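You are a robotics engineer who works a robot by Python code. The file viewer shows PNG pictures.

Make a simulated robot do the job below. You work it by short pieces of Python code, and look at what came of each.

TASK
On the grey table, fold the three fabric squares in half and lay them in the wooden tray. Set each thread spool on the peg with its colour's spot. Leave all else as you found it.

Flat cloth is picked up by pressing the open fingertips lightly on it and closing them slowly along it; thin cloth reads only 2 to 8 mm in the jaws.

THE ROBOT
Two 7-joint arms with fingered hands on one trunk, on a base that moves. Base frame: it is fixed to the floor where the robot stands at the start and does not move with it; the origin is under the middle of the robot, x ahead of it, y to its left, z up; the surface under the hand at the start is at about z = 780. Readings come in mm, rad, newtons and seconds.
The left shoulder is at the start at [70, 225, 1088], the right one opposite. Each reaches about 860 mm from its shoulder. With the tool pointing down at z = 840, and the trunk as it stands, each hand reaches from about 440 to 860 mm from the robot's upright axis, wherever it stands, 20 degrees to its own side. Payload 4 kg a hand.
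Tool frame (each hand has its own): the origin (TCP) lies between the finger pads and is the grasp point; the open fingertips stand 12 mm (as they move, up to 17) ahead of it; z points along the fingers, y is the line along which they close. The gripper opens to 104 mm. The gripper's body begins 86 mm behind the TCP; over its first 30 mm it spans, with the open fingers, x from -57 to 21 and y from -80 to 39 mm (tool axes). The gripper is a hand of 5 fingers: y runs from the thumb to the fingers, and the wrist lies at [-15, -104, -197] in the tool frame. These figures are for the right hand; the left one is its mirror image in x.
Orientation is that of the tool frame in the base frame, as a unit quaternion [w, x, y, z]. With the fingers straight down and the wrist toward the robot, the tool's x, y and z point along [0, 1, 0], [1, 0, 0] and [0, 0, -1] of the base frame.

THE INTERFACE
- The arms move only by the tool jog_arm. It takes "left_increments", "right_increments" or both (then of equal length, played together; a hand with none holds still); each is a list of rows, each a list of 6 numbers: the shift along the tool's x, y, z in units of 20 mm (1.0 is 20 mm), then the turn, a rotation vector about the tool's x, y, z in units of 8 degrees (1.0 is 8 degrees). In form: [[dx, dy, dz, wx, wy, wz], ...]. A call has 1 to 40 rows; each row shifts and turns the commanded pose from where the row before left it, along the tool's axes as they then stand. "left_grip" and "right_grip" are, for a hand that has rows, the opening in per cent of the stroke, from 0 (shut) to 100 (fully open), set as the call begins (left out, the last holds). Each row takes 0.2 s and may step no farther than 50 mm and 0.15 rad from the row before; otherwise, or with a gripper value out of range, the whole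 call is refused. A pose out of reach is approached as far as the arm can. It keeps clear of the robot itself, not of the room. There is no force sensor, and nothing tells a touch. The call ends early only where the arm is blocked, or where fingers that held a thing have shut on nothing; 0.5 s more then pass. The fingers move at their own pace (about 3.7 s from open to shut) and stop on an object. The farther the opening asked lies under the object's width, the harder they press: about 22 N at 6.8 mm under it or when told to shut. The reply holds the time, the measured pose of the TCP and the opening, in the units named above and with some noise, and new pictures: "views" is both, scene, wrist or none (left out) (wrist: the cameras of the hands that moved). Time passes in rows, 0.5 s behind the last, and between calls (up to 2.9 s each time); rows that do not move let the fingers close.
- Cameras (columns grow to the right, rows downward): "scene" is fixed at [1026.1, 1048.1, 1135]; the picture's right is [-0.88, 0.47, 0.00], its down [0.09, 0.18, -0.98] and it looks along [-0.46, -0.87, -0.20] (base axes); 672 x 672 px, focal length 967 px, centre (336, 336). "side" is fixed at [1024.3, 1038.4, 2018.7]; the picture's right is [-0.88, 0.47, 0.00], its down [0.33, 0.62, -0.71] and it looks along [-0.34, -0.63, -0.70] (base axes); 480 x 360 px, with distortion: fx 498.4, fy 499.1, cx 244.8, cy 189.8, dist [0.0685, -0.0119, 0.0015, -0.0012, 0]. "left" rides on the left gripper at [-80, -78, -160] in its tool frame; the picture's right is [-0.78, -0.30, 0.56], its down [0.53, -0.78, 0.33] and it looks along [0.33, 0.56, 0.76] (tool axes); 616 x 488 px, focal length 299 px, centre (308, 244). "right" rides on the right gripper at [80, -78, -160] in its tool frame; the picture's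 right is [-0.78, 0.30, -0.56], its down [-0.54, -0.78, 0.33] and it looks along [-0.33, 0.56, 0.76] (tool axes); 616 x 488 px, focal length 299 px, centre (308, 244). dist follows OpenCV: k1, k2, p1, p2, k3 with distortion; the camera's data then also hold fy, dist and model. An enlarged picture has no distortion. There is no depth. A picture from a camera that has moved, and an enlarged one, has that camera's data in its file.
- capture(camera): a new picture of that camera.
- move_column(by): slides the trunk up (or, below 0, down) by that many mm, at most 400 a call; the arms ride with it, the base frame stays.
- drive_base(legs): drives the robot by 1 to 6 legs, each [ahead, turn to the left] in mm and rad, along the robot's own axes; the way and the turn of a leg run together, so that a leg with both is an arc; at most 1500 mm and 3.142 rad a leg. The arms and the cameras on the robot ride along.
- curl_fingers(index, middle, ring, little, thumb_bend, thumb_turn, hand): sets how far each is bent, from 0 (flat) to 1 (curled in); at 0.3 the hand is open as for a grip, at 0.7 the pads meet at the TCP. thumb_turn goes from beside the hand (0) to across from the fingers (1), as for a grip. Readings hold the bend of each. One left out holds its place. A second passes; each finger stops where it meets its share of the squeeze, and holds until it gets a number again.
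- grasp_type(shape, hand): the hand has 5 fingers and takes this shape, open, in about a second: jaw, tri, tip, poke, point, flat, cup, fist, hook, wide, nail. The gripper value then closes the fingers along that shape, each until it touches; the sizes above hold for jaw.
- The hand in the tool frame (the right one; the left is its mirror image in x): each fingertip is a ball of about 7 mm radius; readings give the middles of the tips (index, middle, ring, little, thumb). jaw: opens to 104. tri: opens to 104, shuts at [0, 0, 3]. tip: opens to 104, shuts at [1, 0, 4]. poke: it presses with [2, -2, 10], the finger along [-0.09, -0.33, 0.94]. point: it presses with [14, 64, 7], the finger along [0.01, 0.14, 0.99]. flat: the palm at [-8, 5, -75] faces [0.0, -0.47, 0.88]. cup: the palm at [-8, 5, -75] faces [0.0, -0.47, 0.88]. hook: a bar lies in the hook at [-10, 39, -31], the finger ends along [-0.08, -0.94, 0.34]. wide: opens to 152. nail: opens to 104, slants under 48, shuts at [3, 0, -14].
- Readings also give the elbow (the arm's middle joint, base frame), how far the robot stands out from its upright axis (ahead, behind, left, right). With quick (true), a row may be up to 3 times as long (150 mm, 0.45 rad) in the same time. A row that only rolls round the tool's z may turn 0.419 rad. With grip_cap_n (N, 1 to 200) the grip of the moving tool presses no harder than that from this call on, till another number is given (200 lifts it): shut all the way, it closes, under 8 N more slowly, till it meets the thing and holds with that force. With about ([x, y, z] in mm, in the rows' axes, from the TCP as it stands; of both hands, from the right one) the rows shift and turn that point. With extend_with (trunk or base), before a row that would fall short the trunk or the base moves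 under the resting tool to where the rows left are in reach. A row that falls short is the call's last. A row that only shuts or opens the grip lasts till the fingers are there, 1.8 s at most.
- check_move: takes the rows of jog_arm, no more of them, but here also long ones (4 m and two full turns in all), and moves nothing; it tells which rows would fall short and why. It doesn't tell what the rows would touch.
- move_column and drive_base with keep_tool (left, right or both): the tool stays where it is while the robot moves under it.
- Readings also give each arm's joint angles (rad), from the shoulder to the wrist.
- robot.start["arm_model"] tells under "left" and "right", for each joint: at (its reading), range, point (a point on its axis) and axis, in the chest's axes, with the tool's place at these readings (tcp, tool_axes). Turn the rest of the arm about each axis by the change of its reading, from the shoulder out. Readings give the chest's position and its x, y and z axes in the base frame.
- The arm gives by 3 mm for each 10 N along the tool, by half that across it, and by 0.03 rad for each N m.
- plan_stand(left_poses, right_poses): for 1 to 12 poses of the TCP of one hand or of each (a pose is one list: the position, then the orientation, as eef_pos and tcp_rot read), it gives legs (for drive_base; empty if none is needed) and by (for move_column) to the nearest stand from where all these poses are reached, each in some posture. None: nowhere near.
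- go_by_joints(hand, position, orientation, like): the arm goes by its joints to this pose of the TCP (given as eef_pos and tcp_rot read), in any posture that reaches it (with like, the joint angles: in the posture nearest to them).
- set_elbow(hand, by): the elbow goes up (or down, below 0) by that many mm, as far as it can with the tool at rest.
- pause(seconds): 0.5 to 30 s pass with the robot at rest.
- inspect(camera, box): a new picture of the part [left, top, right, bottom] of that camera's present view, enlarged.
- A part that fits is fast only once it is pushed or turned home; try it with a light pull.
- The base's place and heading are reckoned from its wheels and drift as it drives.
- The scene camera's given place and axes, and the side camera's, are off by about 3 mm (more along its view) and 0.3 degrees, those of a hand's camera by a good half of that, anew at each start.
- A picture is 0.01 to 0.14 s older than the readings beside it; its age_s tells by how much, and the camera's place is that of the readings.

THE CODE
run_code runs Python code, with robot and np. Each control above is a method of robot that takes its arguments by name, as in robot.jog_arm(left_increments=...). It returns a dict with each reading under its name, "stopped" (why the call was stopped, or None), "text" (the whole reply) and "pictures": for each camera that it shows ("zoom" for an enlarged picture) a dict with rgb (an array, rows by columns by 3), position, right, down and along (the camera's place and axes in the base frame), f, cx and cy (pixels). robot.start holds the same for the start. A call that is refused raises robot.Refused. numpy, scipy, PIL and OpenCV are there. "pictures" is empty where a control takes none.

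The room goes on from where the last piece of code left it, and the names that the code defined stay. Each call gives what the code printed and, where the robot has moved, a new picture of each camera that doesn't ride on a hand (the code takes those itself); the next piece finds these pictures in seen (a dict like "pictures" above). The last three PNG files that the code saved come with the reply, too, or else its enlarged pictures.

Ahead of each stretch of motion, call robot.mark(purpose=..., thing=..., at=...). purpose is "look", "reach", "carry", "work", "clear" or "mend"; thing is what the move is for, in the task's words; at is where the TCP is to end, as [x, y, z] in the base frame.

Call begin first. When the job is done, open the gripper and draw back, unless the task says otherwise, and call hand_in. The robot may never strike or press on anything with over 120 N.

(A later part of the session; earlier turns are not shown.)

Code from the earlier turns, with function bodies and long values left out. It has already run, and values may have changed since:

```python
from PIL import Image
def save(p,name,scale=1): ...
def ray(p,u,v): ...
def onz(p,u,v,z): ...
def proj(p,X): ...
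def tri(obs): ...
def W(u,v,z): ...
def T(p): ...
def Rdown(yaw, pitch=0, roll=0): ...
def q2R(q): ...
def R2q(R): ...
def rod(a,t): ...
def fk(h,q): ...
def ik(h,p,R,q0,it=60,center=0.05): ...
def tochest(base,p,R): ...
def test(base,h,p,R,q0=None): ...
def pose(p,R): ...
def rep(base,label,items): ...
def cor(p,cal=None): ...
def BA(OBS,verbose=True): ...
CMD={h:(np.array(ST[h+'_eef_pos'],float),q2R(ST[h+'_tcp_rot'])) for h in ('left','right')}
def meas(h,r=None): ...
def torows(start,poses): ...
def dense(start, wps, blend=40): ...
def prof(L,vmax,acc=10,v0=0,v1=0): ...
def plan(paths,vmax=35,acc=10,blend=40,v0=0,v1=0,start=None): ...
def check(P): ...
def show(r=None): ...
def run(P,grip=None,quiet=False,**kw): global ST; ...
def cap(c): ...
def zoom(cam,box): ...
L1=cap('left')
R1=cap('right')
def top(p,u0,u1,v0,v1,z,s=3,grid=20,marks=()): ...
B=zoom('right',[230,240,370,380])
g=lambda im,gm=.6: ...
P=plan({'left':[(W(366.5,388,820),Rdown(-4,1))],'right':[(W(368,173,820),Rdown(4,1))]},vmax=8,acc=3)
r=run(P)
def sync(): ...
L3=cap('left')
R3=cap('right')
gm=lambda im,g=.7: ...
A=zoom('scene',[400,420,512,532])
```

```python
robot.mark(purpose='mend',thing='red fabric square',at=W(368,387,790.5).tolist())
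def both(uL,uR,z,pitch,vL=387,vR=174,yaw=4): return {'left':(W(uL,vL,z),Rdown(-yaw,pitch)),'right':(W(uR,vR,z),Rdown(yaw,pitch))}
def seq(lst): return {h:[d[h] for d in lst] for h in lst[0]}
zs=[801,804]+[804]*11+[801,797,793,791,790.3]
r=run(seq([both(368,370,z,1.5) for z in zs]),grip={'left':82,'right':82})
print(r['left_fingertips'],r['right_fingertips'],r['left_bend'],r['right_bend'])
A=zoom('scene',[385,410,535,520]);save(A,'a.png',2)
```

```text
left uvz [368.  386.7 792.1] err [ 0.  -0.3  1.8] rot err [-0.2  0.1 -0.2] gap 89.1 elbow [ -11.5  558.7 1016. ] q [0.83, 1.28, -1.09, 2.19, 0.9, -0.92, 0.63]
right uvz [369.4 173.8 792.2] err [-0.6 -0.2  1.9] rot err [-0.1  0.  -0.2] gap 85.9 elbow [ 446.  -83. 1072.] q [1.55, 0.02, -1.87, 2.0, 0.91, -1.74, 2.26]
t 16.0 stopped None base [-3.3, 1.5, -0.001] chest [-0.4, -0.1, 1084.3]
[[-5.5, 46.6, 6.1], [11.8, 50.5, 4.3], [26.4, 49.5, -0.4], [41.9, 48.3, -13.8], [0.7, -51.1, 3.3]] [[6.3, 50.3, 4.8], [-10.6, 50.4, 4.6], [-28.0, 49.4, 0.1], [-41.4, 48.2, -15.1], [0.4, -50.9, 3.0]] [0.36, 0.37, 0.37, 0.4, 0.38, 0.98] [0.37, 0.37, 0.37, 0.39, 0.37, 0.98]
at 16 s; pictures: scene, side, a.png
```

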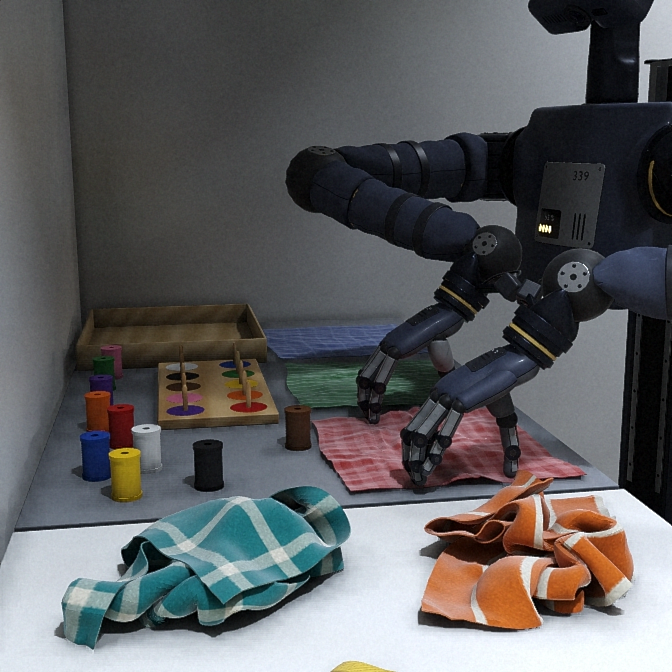

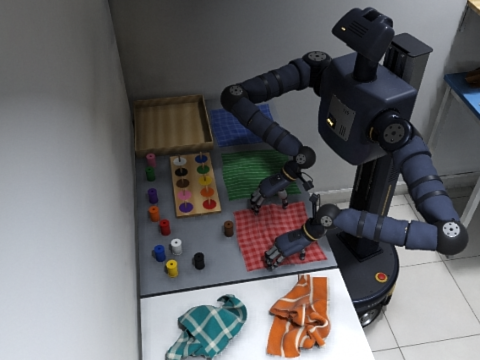

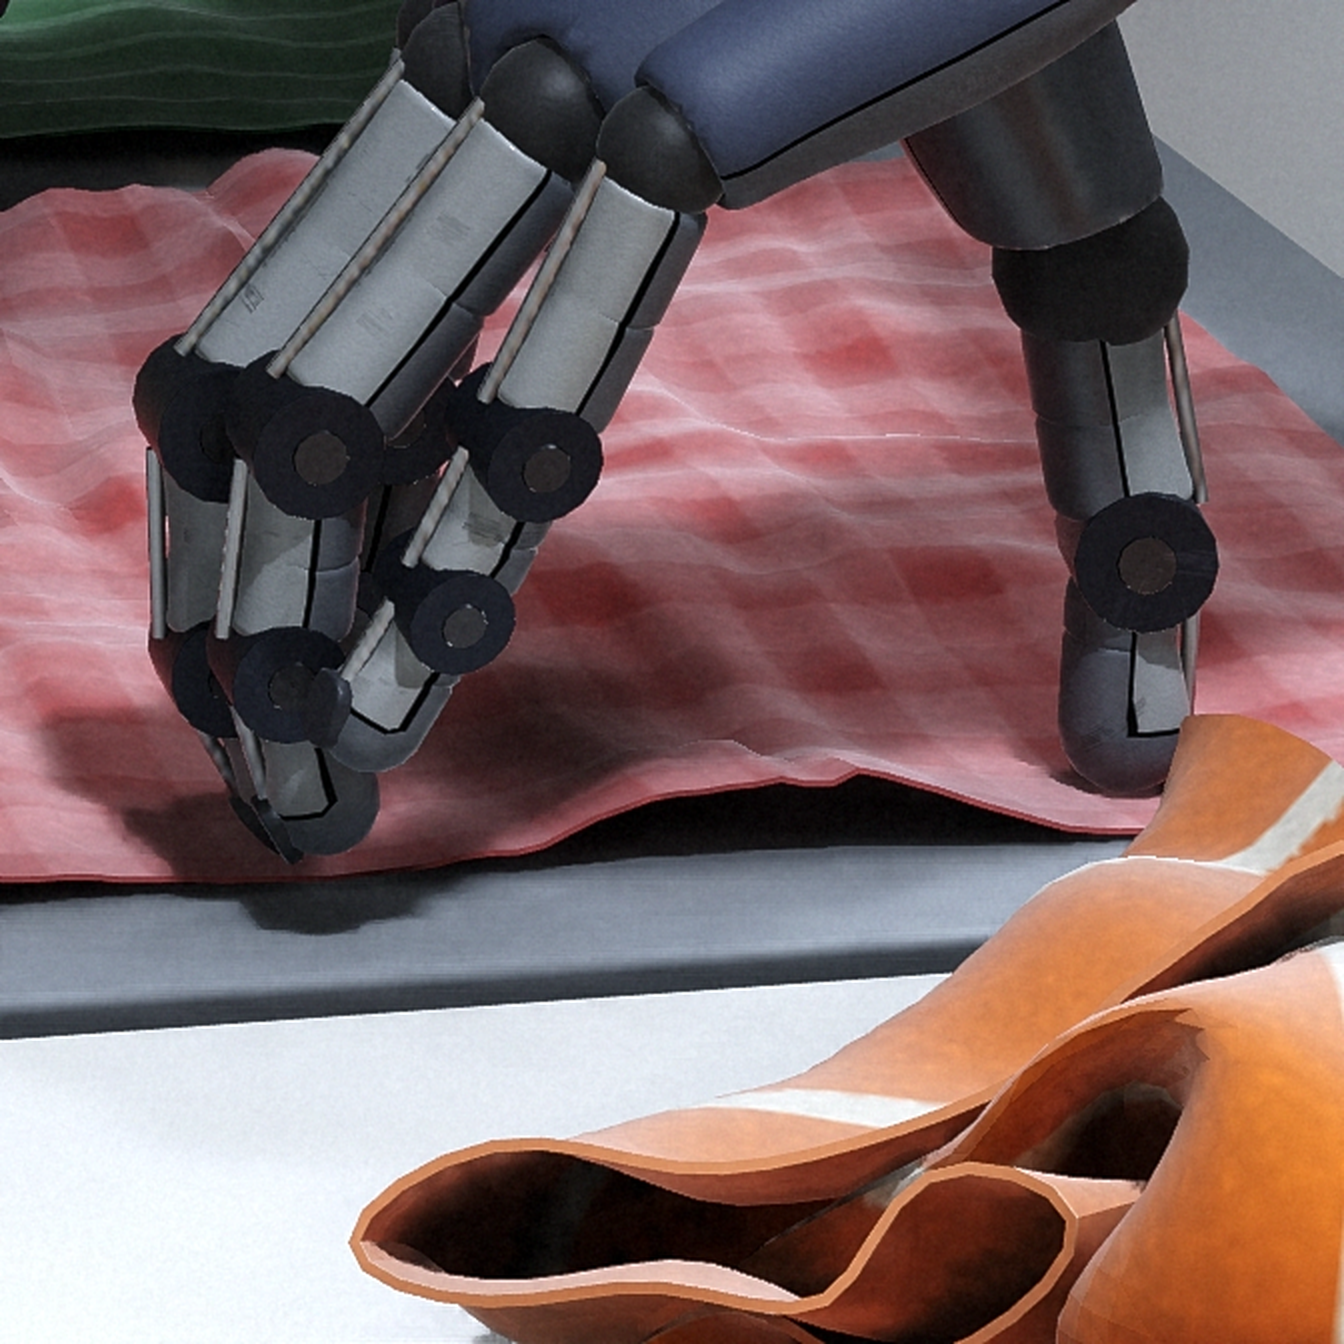

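```python
robot.mark(purpose='work',thing='red fabric square',at=W(383,387,791).tolist())
r=run(seq([both(368+d,370+d,791.2,1.5+d/15*.5) for d in np.linspace(0,15,7)[1:]]),grip={'left':53,'right':53})
print(r['left_fingertips'],r['right_fingertips'],r['left_bend'],r['right_bend'])
A=zoom('scene',[310,370,600,520]);save(A,'a.png',2)
L2=cap('left');R2=cap('right');Image.fromarray(np.hstack([gm(L2['rgb']),R2['rgb']])).resize((1848,732),Image.LANCZOS).save('b.png')
```

```text
left uvz [382.9 386.7 791.6] err [-0.1 -0.3  0.4] rot err [-0.3 -0.1 -0.1] gap 26.5 elbow [   0.5  557.2 1008. ] q [0.84, 1.24, -1.09, 2.15, 0.9, -0.92, 0.62]
right uvz [383.1 174.4 792.9] err [-1.9  0.4  1.7] rot err [-0.   0.5 -0. ] gap 56.1 elbow [ 448.4  -90.7 1073. ] q [1.56, 0.05, -1.87, 1.98, 0.9, -1.71, 2.22]
t 17.7 stopped None base [-3.3, 1.5, -0.001] chest [-0.4, 0.1, 1084.1]
[[-5.9, 22.5, 2.8], [11.4, 18.6, 3.8], [26.8, 18.5, 0.9], [42.3, 19.0, -11.4], [-0.7, -13.6, 0.6]] [[6.3, 34.1, 4.3], [-10.9, 33.9, 3.6], [-26.8, 34.9, -0.1], [-42.2, 35.4, -12.3], [-0.1, -37.7, 3.4]] [0.58, 0.61, 0.61, 0.61, 0.63, 1.0] [0.49, 0.49, 0.49, 0.49, 0.48, 1.0]
at 18 s; pictures: scene, side, a.png, b.png
```

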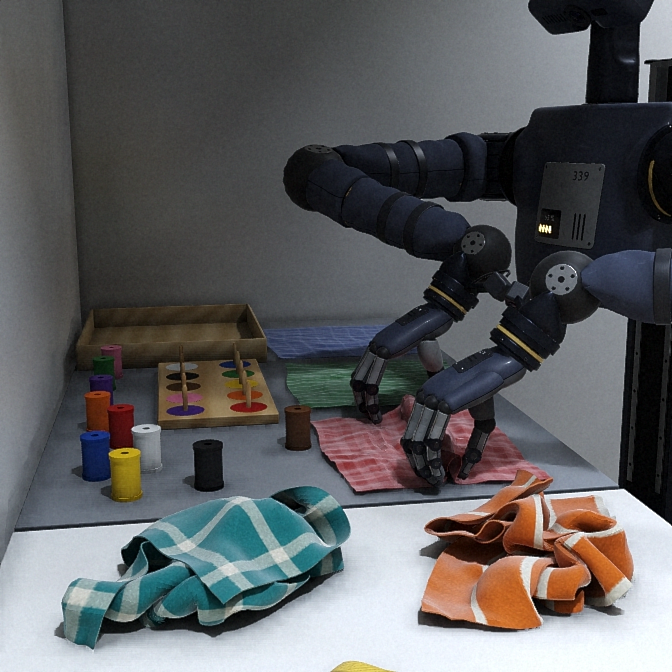

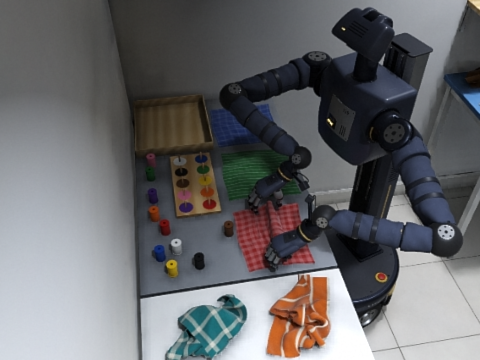

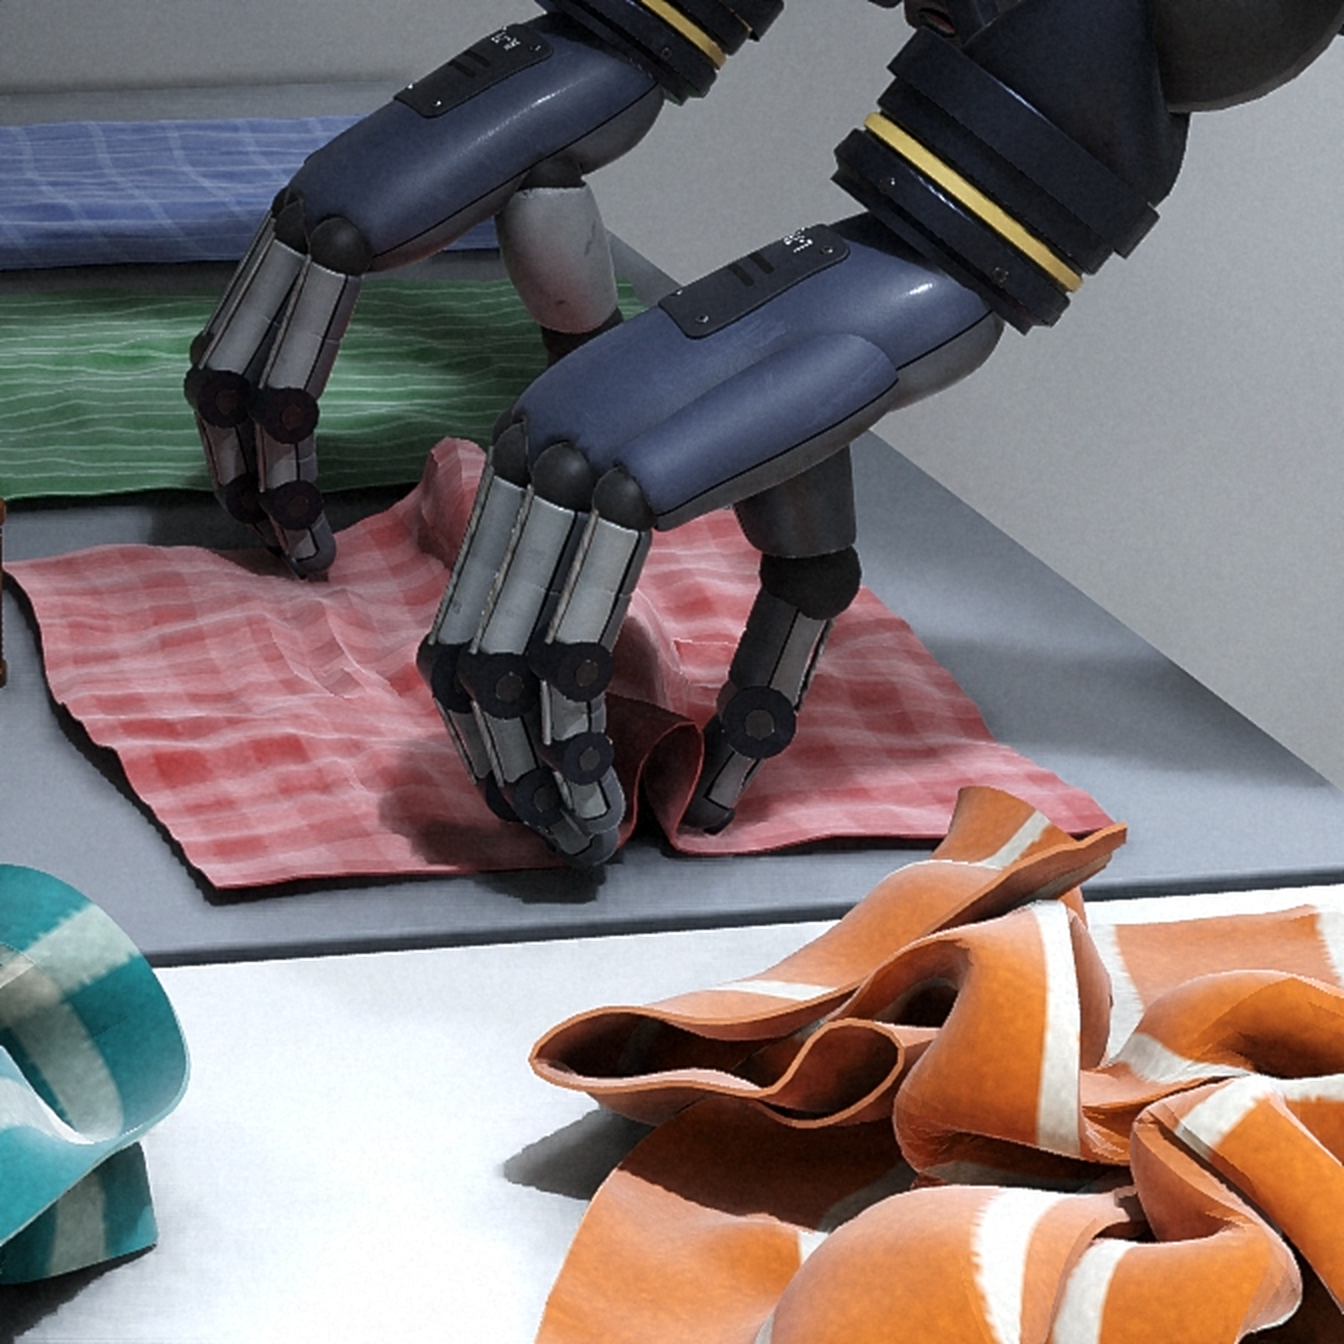

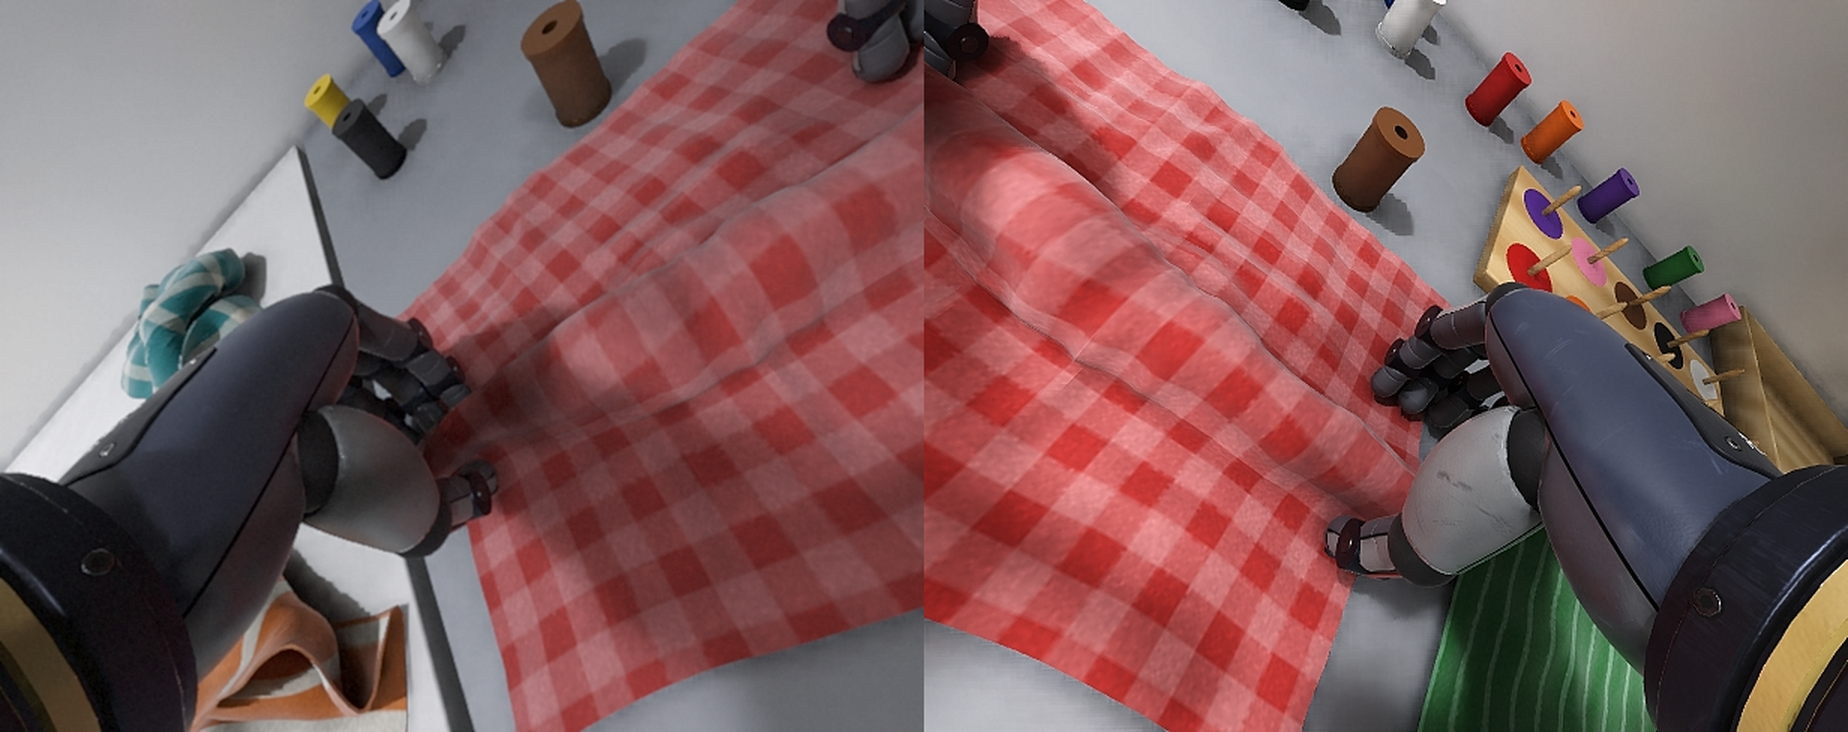

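```python
Dz=zoom('side',[220,185,340,285])
Image.fromarray(np.hstack([gm(top(L2,240,520,140,430,785,2.2)),top(R2,240,520,140,430,785,2.2),top(Dz,240,520,140,430,785,2.2)])).save('a.png')
A=cor(zoom('scene',[310,370,600,520]))
for n,(u,v) in dict(farL=(217,887),nearL=(1125,833),farR=(0,568),ridge=(655,800)).items(): print(n,T(onz(A,u/2,v/2,785)))
```

```text
farL [485.1 409.1 785. ]
nearL [279.3 413.  785. ]
farR [496.4 165.3 785. ]
ridge [376.2 373.1 785. ]
at 18 s; pictures: a.png
```

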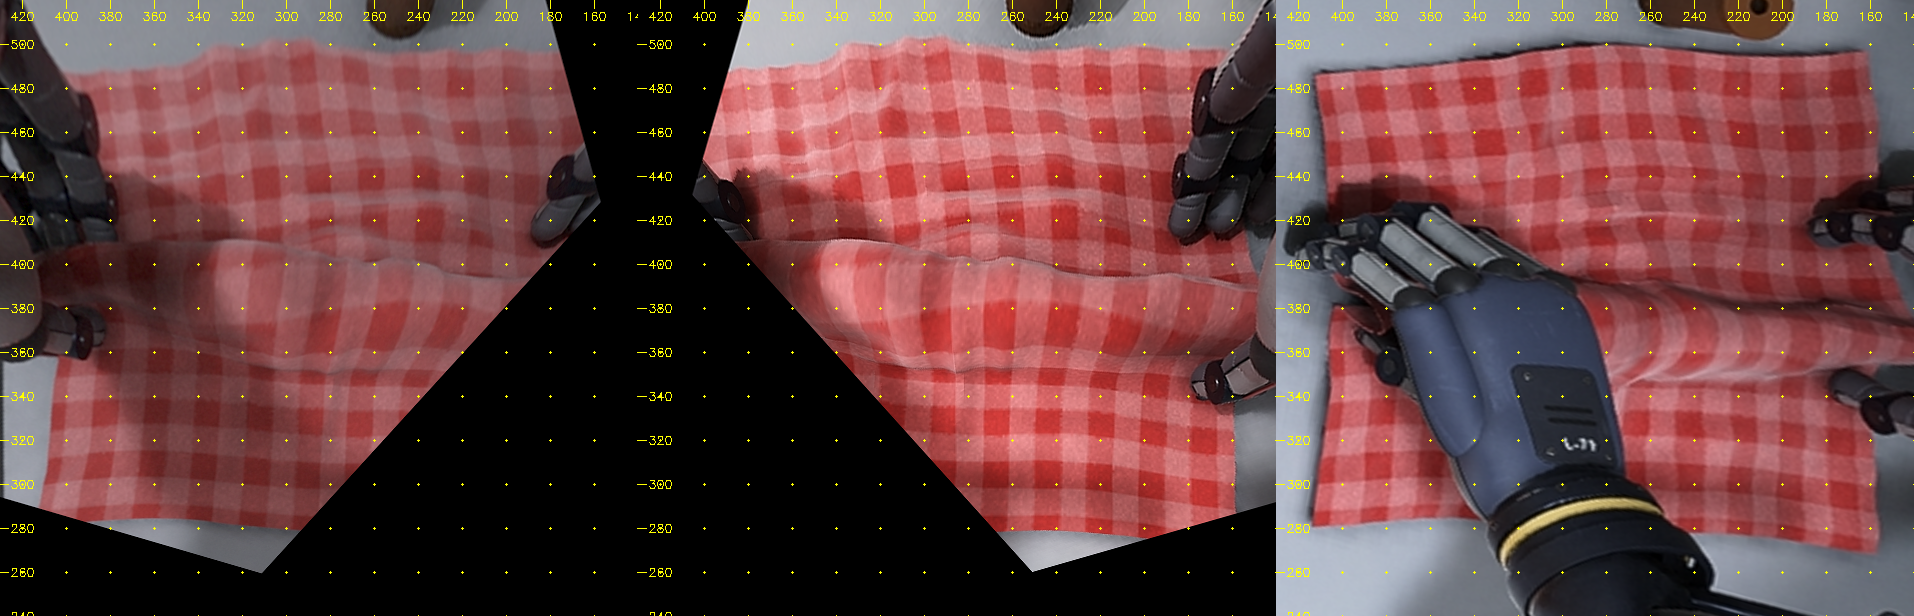

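```python
r=run(seq([both(383+min(d,3),385+d,791.6,2) for d in list(np.linspace(0,15,10)[1:])+[15,15]]),grip={'left':0,'right':0})
print(r['left_fingertips'],r['right_fingertips'],r['left_bend'],r['right_bend'])
A=zoom('scene',[310,370,600,520]);save(A,'a.png',2)
L2=cap('left');R2=cap('right');Dz=zoom('side',[220,185,340,285])
Image.fromarray(np.hstack([gm(top(L2,240,520,140,430,785,2.2)),top(R2,240,520,140,430,785,2.2),top(Dz,240,520,140,430,785,2.2)])).save('b.png')
```

```text
left uvz [385.9 386.6 793.1] err [-0.1 -0.4  1.5] rot err [-0.3 -0.1 -0.3] gap 6.0 elbow [   2.7  556.9 1007. ] q [0.85, 1.23, -1.08, 2.14, 0.9, -0.93, 0.62]
right uvz [400.5 173.3 791.7] err [ 0.5 -0.7  0.1] rot err [-0.1  0.2 -0. ] gap 5.3 elbow [ 451.1  -99.2 1074. ] q [1.56, 0.08, -1.88, 1.96, 0.88, -1.68, 2.19]
t 20.4 stopped None base [-3.3, 1.5, -0.001] chest [-0.1, -0.3, 1084.1]
[[-4.7, 13.3, 4.4], [12.2, 6.3, 2.9], [26.1, 6.2, 0.5], [43.1, 8.2, -12.4], [-1.6, 1.5, -0.9]] [[5.9, -5.0, 0.9], [-9.3, -3.2, 1.8], [-29.0, -0.7, 0.0], [-41.9, 1.7, -12.4], [1.5, -18.9, 0.4]] [0.66, 0.71, 0.7, 0.7, 0.72, 1.0] [0.73, 0.73, 0.72, 0.72, 0.58, 1.0]
at 20 s; pictures: scene, side, a.png, b.png
```

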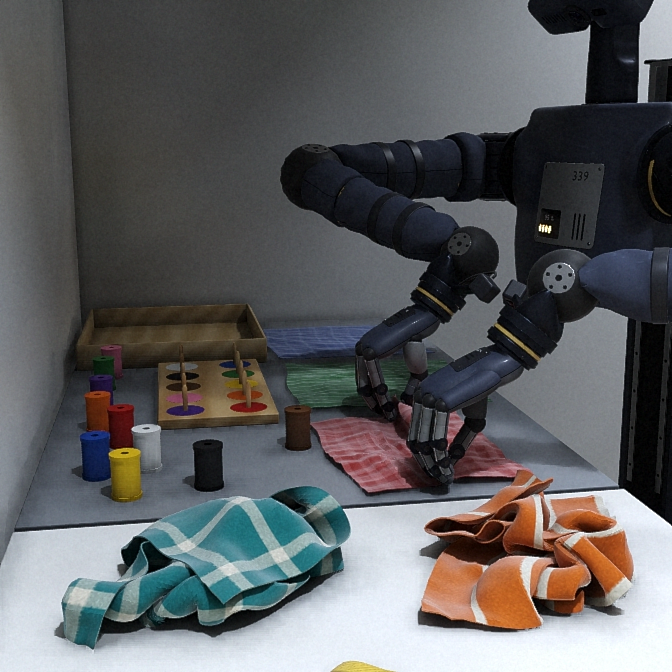

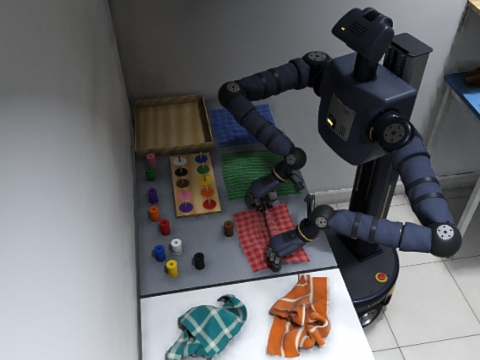

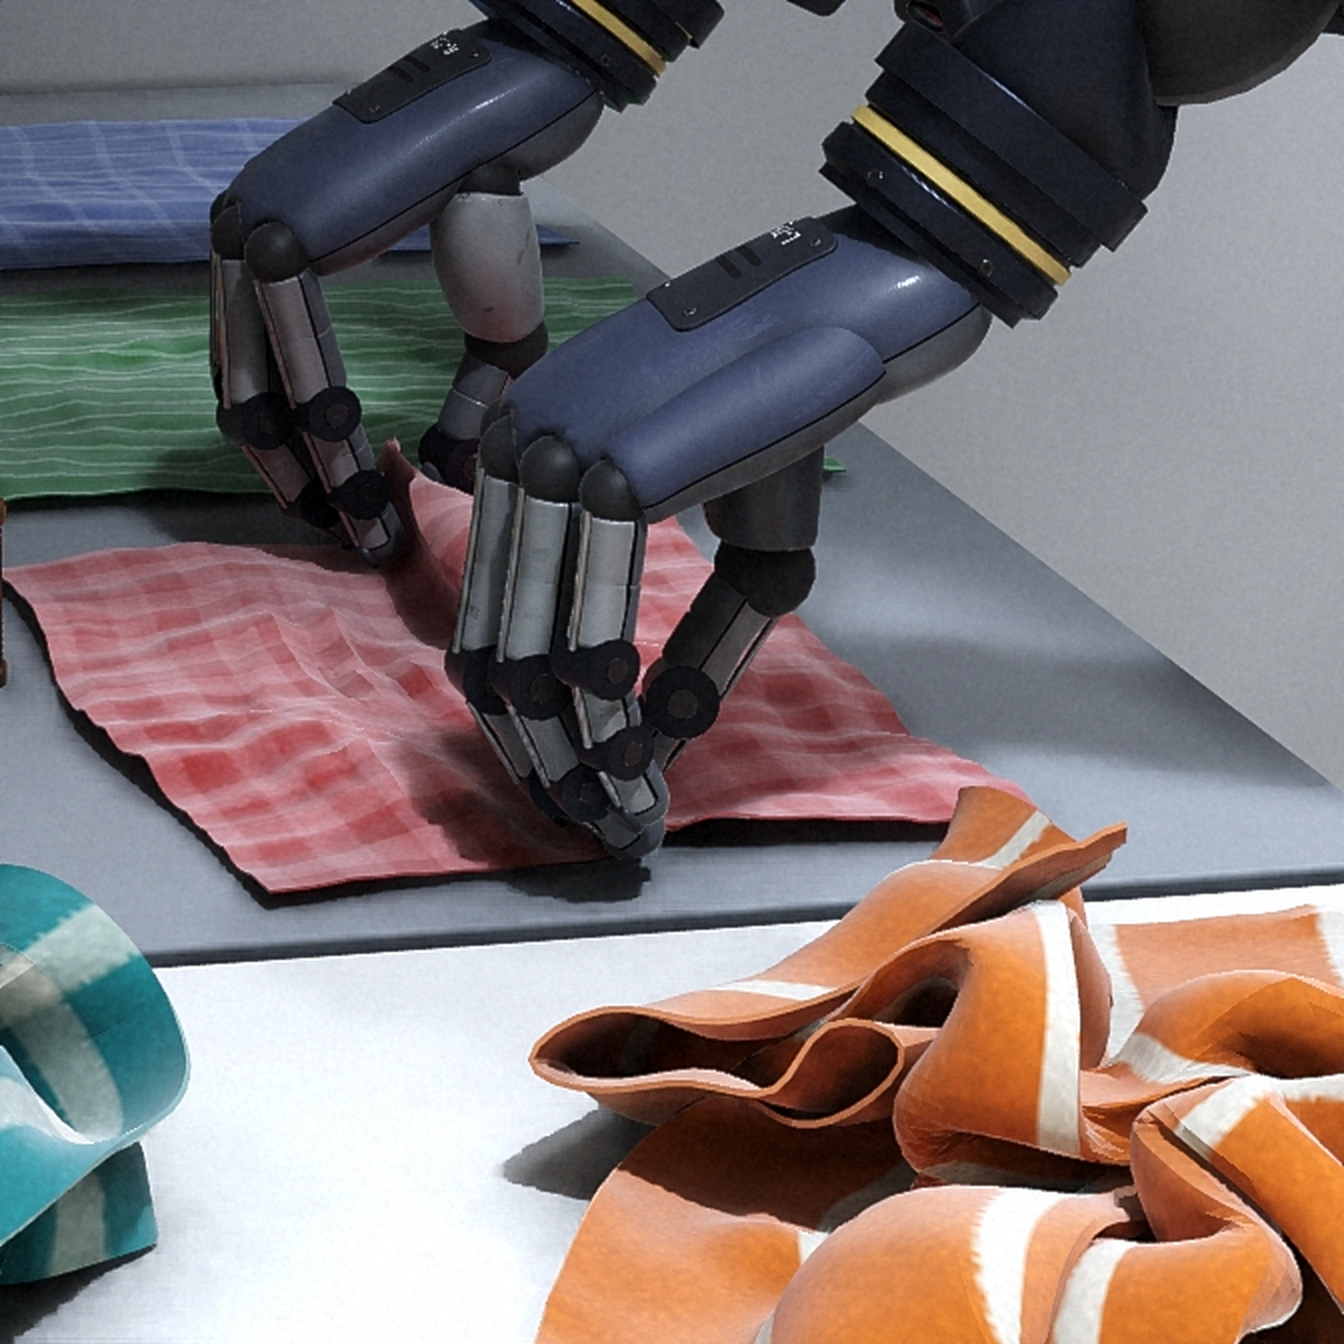

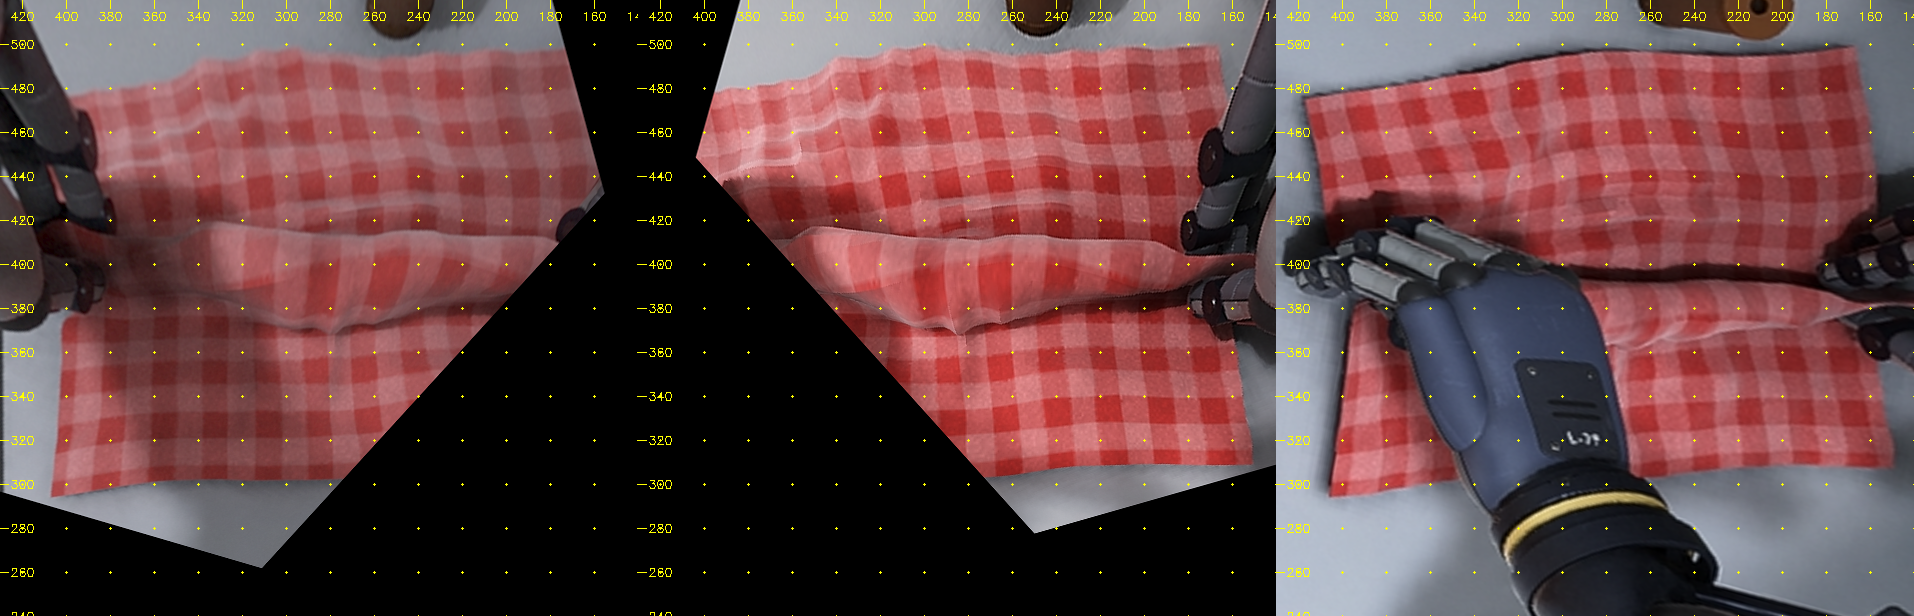

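```python
robot.mark(purpose='mend',thing='red fabric square',at=W(428,175,792).tolist())
r=run({'right':[(W(u,174,792),Rdown(4,2)) for u in (401,402,403,404,404,404)]},grip={'right':32})
print(r['right_fingertips'])
R2=cap('right');Dz=zoom('side',[220,185,340,285]);A=zoom('scene',[310,370,600,520]);save(A,'a.png',2)
Image.fromarray(np.hstack([top(R2,260,520,130,330,785,3),top(Dz,260,520,130,430,785,3)])).save('b.png')
```

```text
left uvz [385.7 386.6 793.1] err [-0.3 -0.4  1.5] rot err [-0.3 -0.1 -0.3] gap 6.0 elbow [   2.7  556.9 1008. ] q [0.84, 1.23, -1.08, 2.14, 0.9, -0.93, 0.62]
right uvz [404.7 173.8 793.2] err [ 0.7 -0.2  1.2] rot err [ 0.   0.1 -0.2] gap 33.0 elbow [ 451.7 -101.1 1076. ] q [1.56, 0.08, -1.88, 1.95, 0.88, -1.67, 2.18]
t 21.8 stopped None base [-3.3, 1.5, -0.001] chest [-0.1, -0.2, 1084.1]
[[5.8, 23.5, 4.3], [-10.6, 23.8, 3.7], [-26.7, 23.8, 1.6], [-42.1, 25.5, -11.9], [-0.3, -23.8, 3.2]]
at 22 s; pictures: scene, side, a.png, b.png
```

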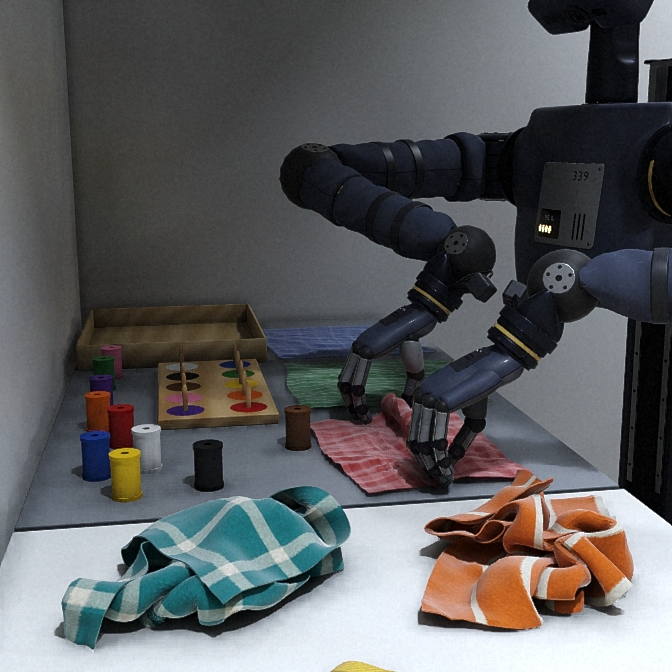

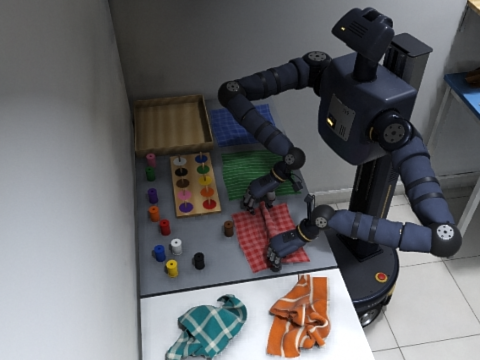

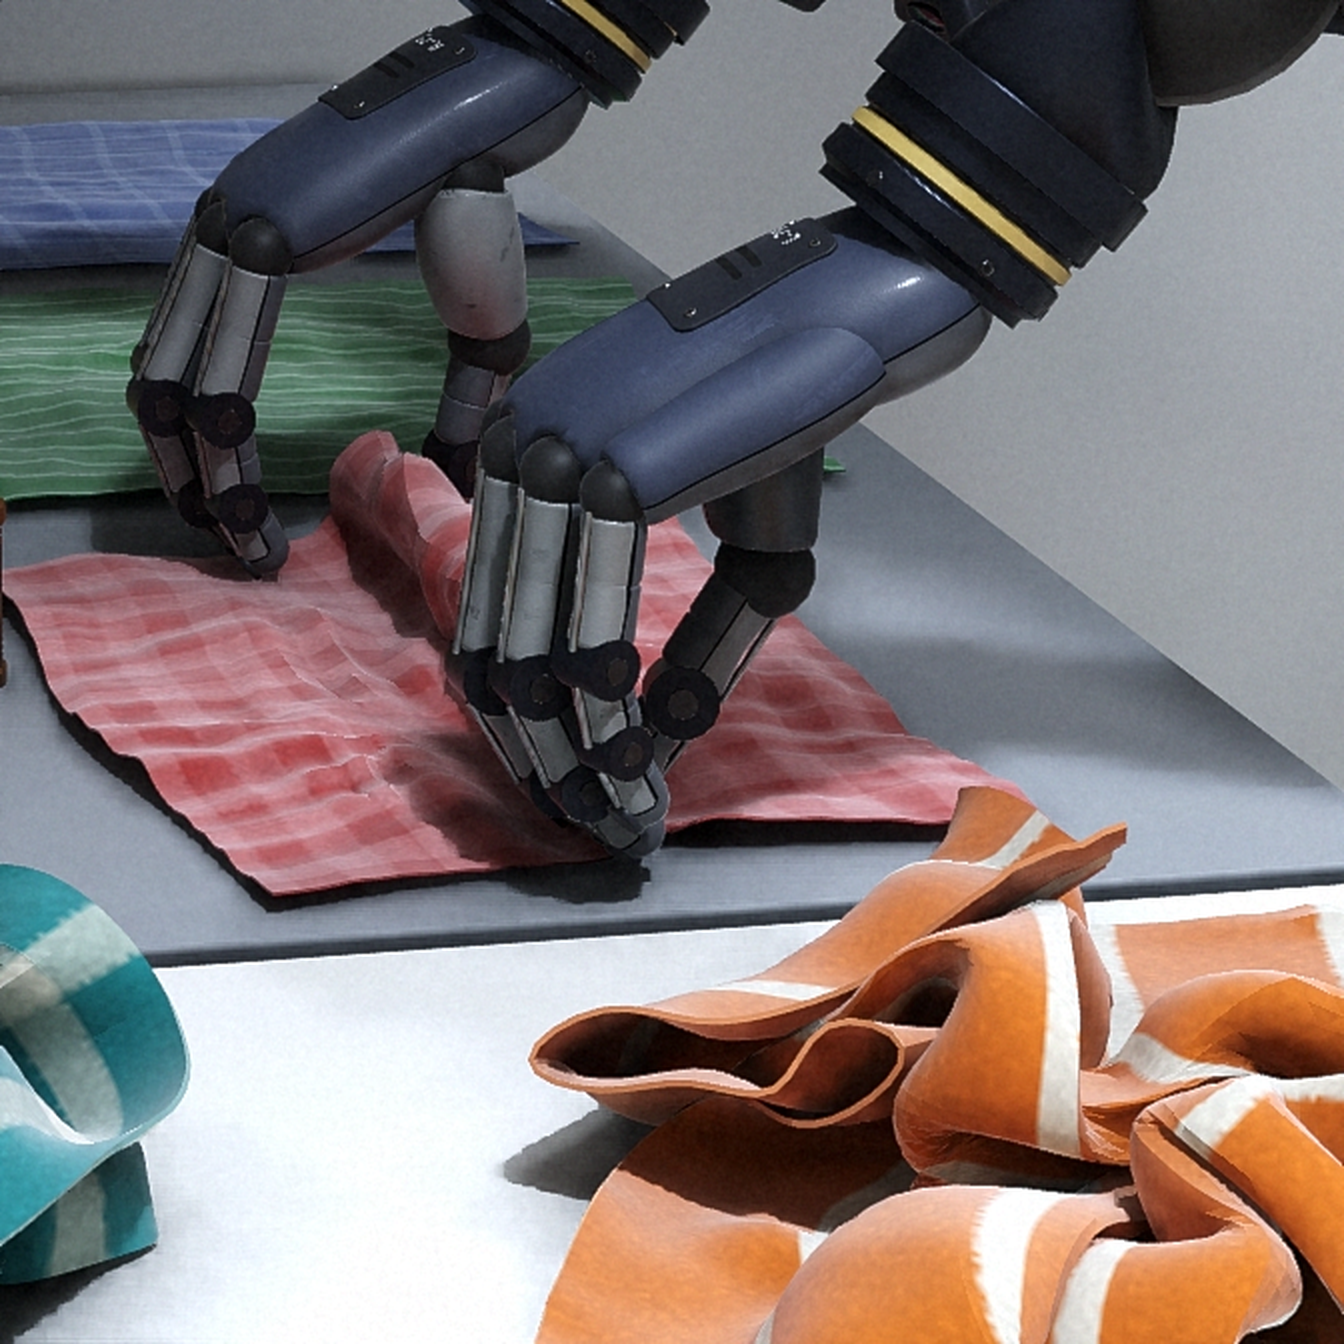

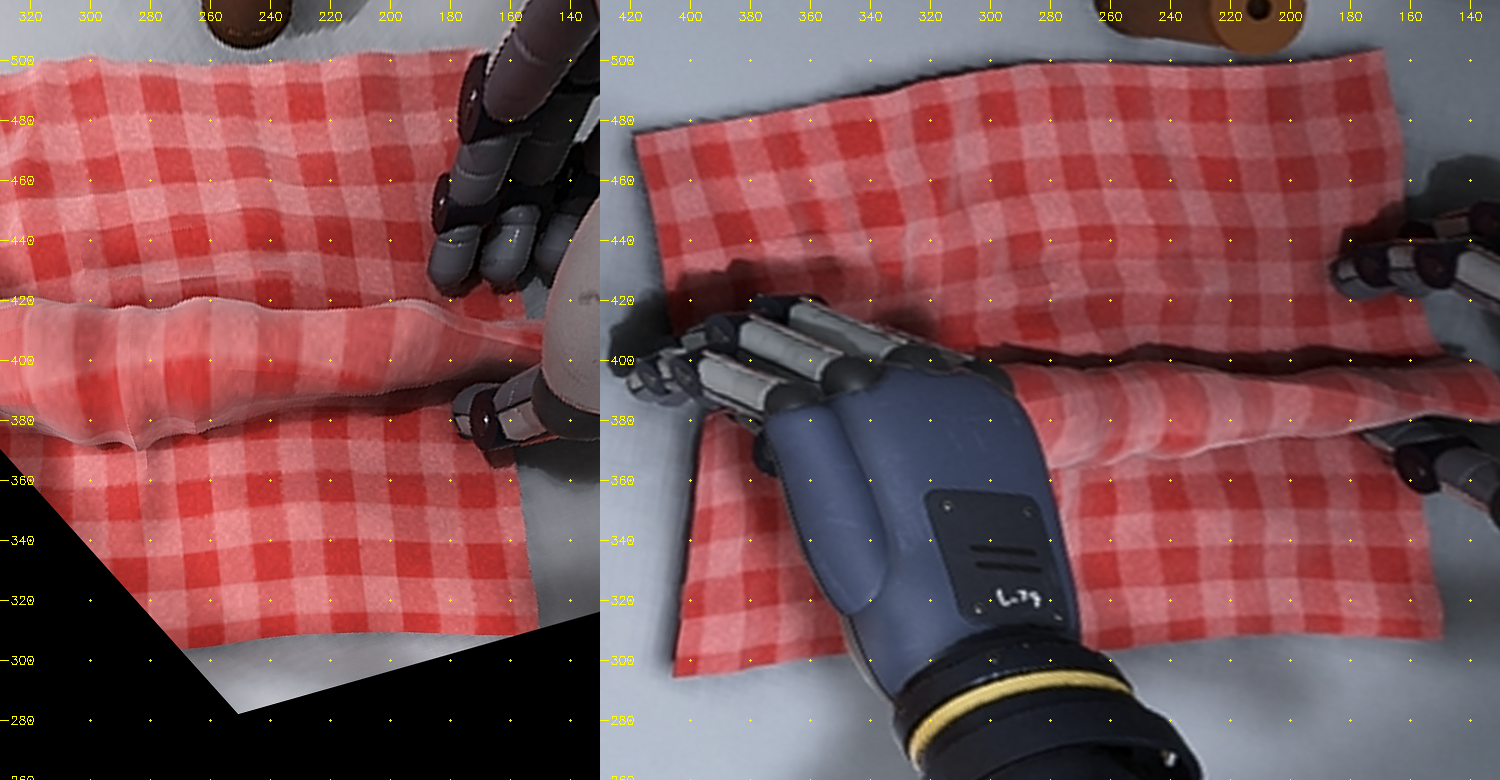

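```python
r=run({'right':[(W(404+2.9*i,174+.2*i,792),Rdown(4,2)) for i in range(1,9)]},grip={'right':0})
print(r['right_fingertips'])
R2=cap('right');Dz=zoom('side',[220,185,340,285])
Image.fromarray(np.hstack([top(R2,260,520,130,330,785,3),top(Dz,260,520,130,430,785,3)])).save('b.png')
```

```text
left uvz [385.5 386.8 793.1] err [-0.5 -0.2  1.5] rot err [-0.3 -0.1 -0.3] gap 6.0 elbow [   2.4  557.8 1007. ] q [0.85, 1.23, -1.08, 2.14, 0.9, -0.93, 0.61]
right uvz [426.8 175.2 792.6] err [-0.4 -0.4  0.6] rot err [-0.1  0.2 -0. ] gap 0.7 elbow [ 454.4 -109.7 1080. ] q [1.58, 0.11, -1.89, 1.91, 0.88, -1.62, 2.13]
t 23.9 stopped None base [-3.3, 1.5, -0.001] chest [-0.3, -0.1, 1083.0]
[[5.3, -1.2, 3.0], [-11.6, -0.3, 2.0], [-27.1, -0.2, 1.5], [-42.6, 2.3, -11.5], [-0.4, -13.6, 0.9]]
at 24 s; pictures: scene, side, b.png
```

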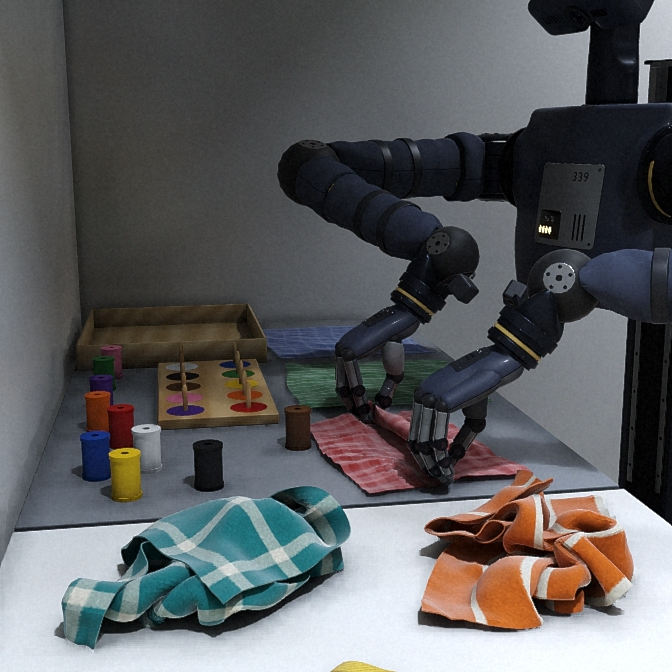

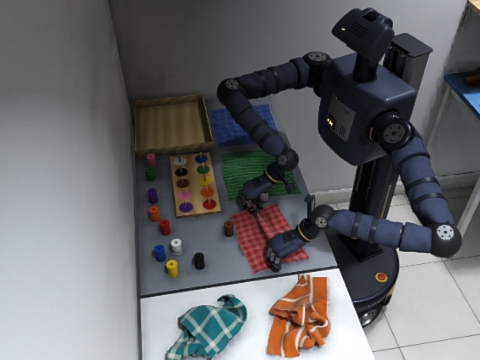

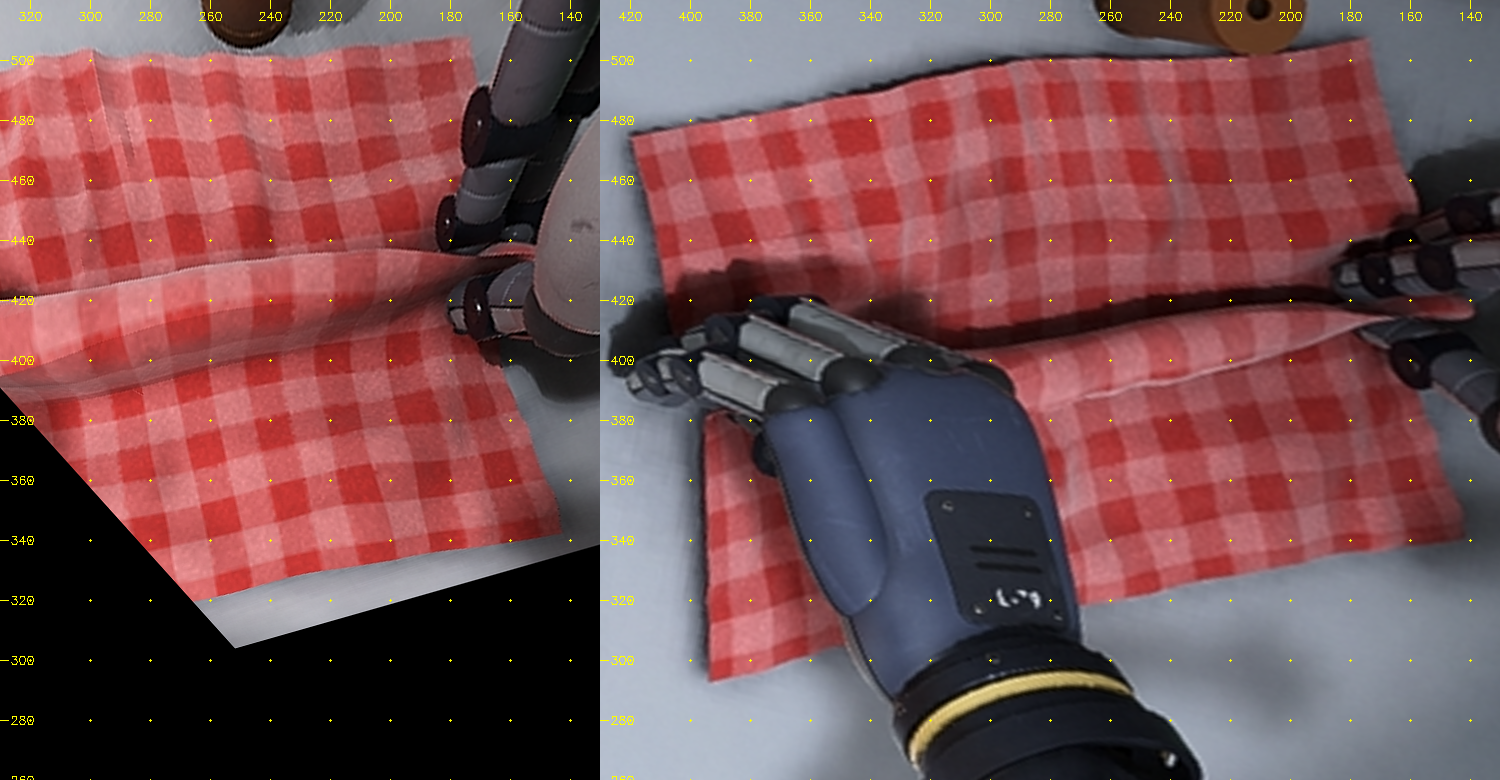

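```python
robot.mark(purpose='work',thing='red fabric square',at=W(415,387,950).tolist())
P=plan({'left':[(W(395,387,850),Rdown(-4,2)),(W(415,387,950),Rdown(-4,2))],'right':[(W(412,174,850),Rdown(4,2)),(W(425,174,950),Rdown(4,2))]},vmax=20,acc=4)
r=run(P)
print(r['left_fingertips'],r['right_fingertips'])
A=zoom('scene',[300,240,580,520]);save(A,'a.png',2)
L2=cap('left');R2=cap('right');Image.fromarray(np.hstack([gm(L2['rgb']),R2['rgb']])).resize((1848,732),Image.LANCZOS).save('b.png')
```

```text
left uvz [414.6 387.  949.8] err [-0.4 -0.  -0.2] rot err [-0.2 -0.  -0.1] gap 5.6 elbow [  52.7  558.1 1037. ] q [1.18, 1.13, -0.91, 2.09, 1.25, -1.32, 0.51]
right uvz [424.7 174.2 949.8] err [-0.3  0.2 -0.2] rot err [-0.1  0.1 -0. ] gap 0.0 elbow [ 447.5 -127.6 1167. ] q [1.83, 0.16, -1.61, 1.95, 1.19, -1.77, 1.97]
t 27.6 stopped None base [-3.3, 1.5, -0.001] chest [0.2, 0.1, 1084.2]
[[-5.6, 13.0, 4.0], [12.6, 5.8, 2.1], [26.1, 6.2, 0.5], [42.8, 7.0, -11.9], [-2.1, 1.8, -1.6]] [[5.3, 0.8, 3.5], [-10.5, -0.5, 4.4], [-27.1, -0.2, 1.5], [-42.6, 2.3, -11.5], [-0.5, -10.9, 2.2]]
at 28 s; pictures: scene, side, a.png, b.png
```

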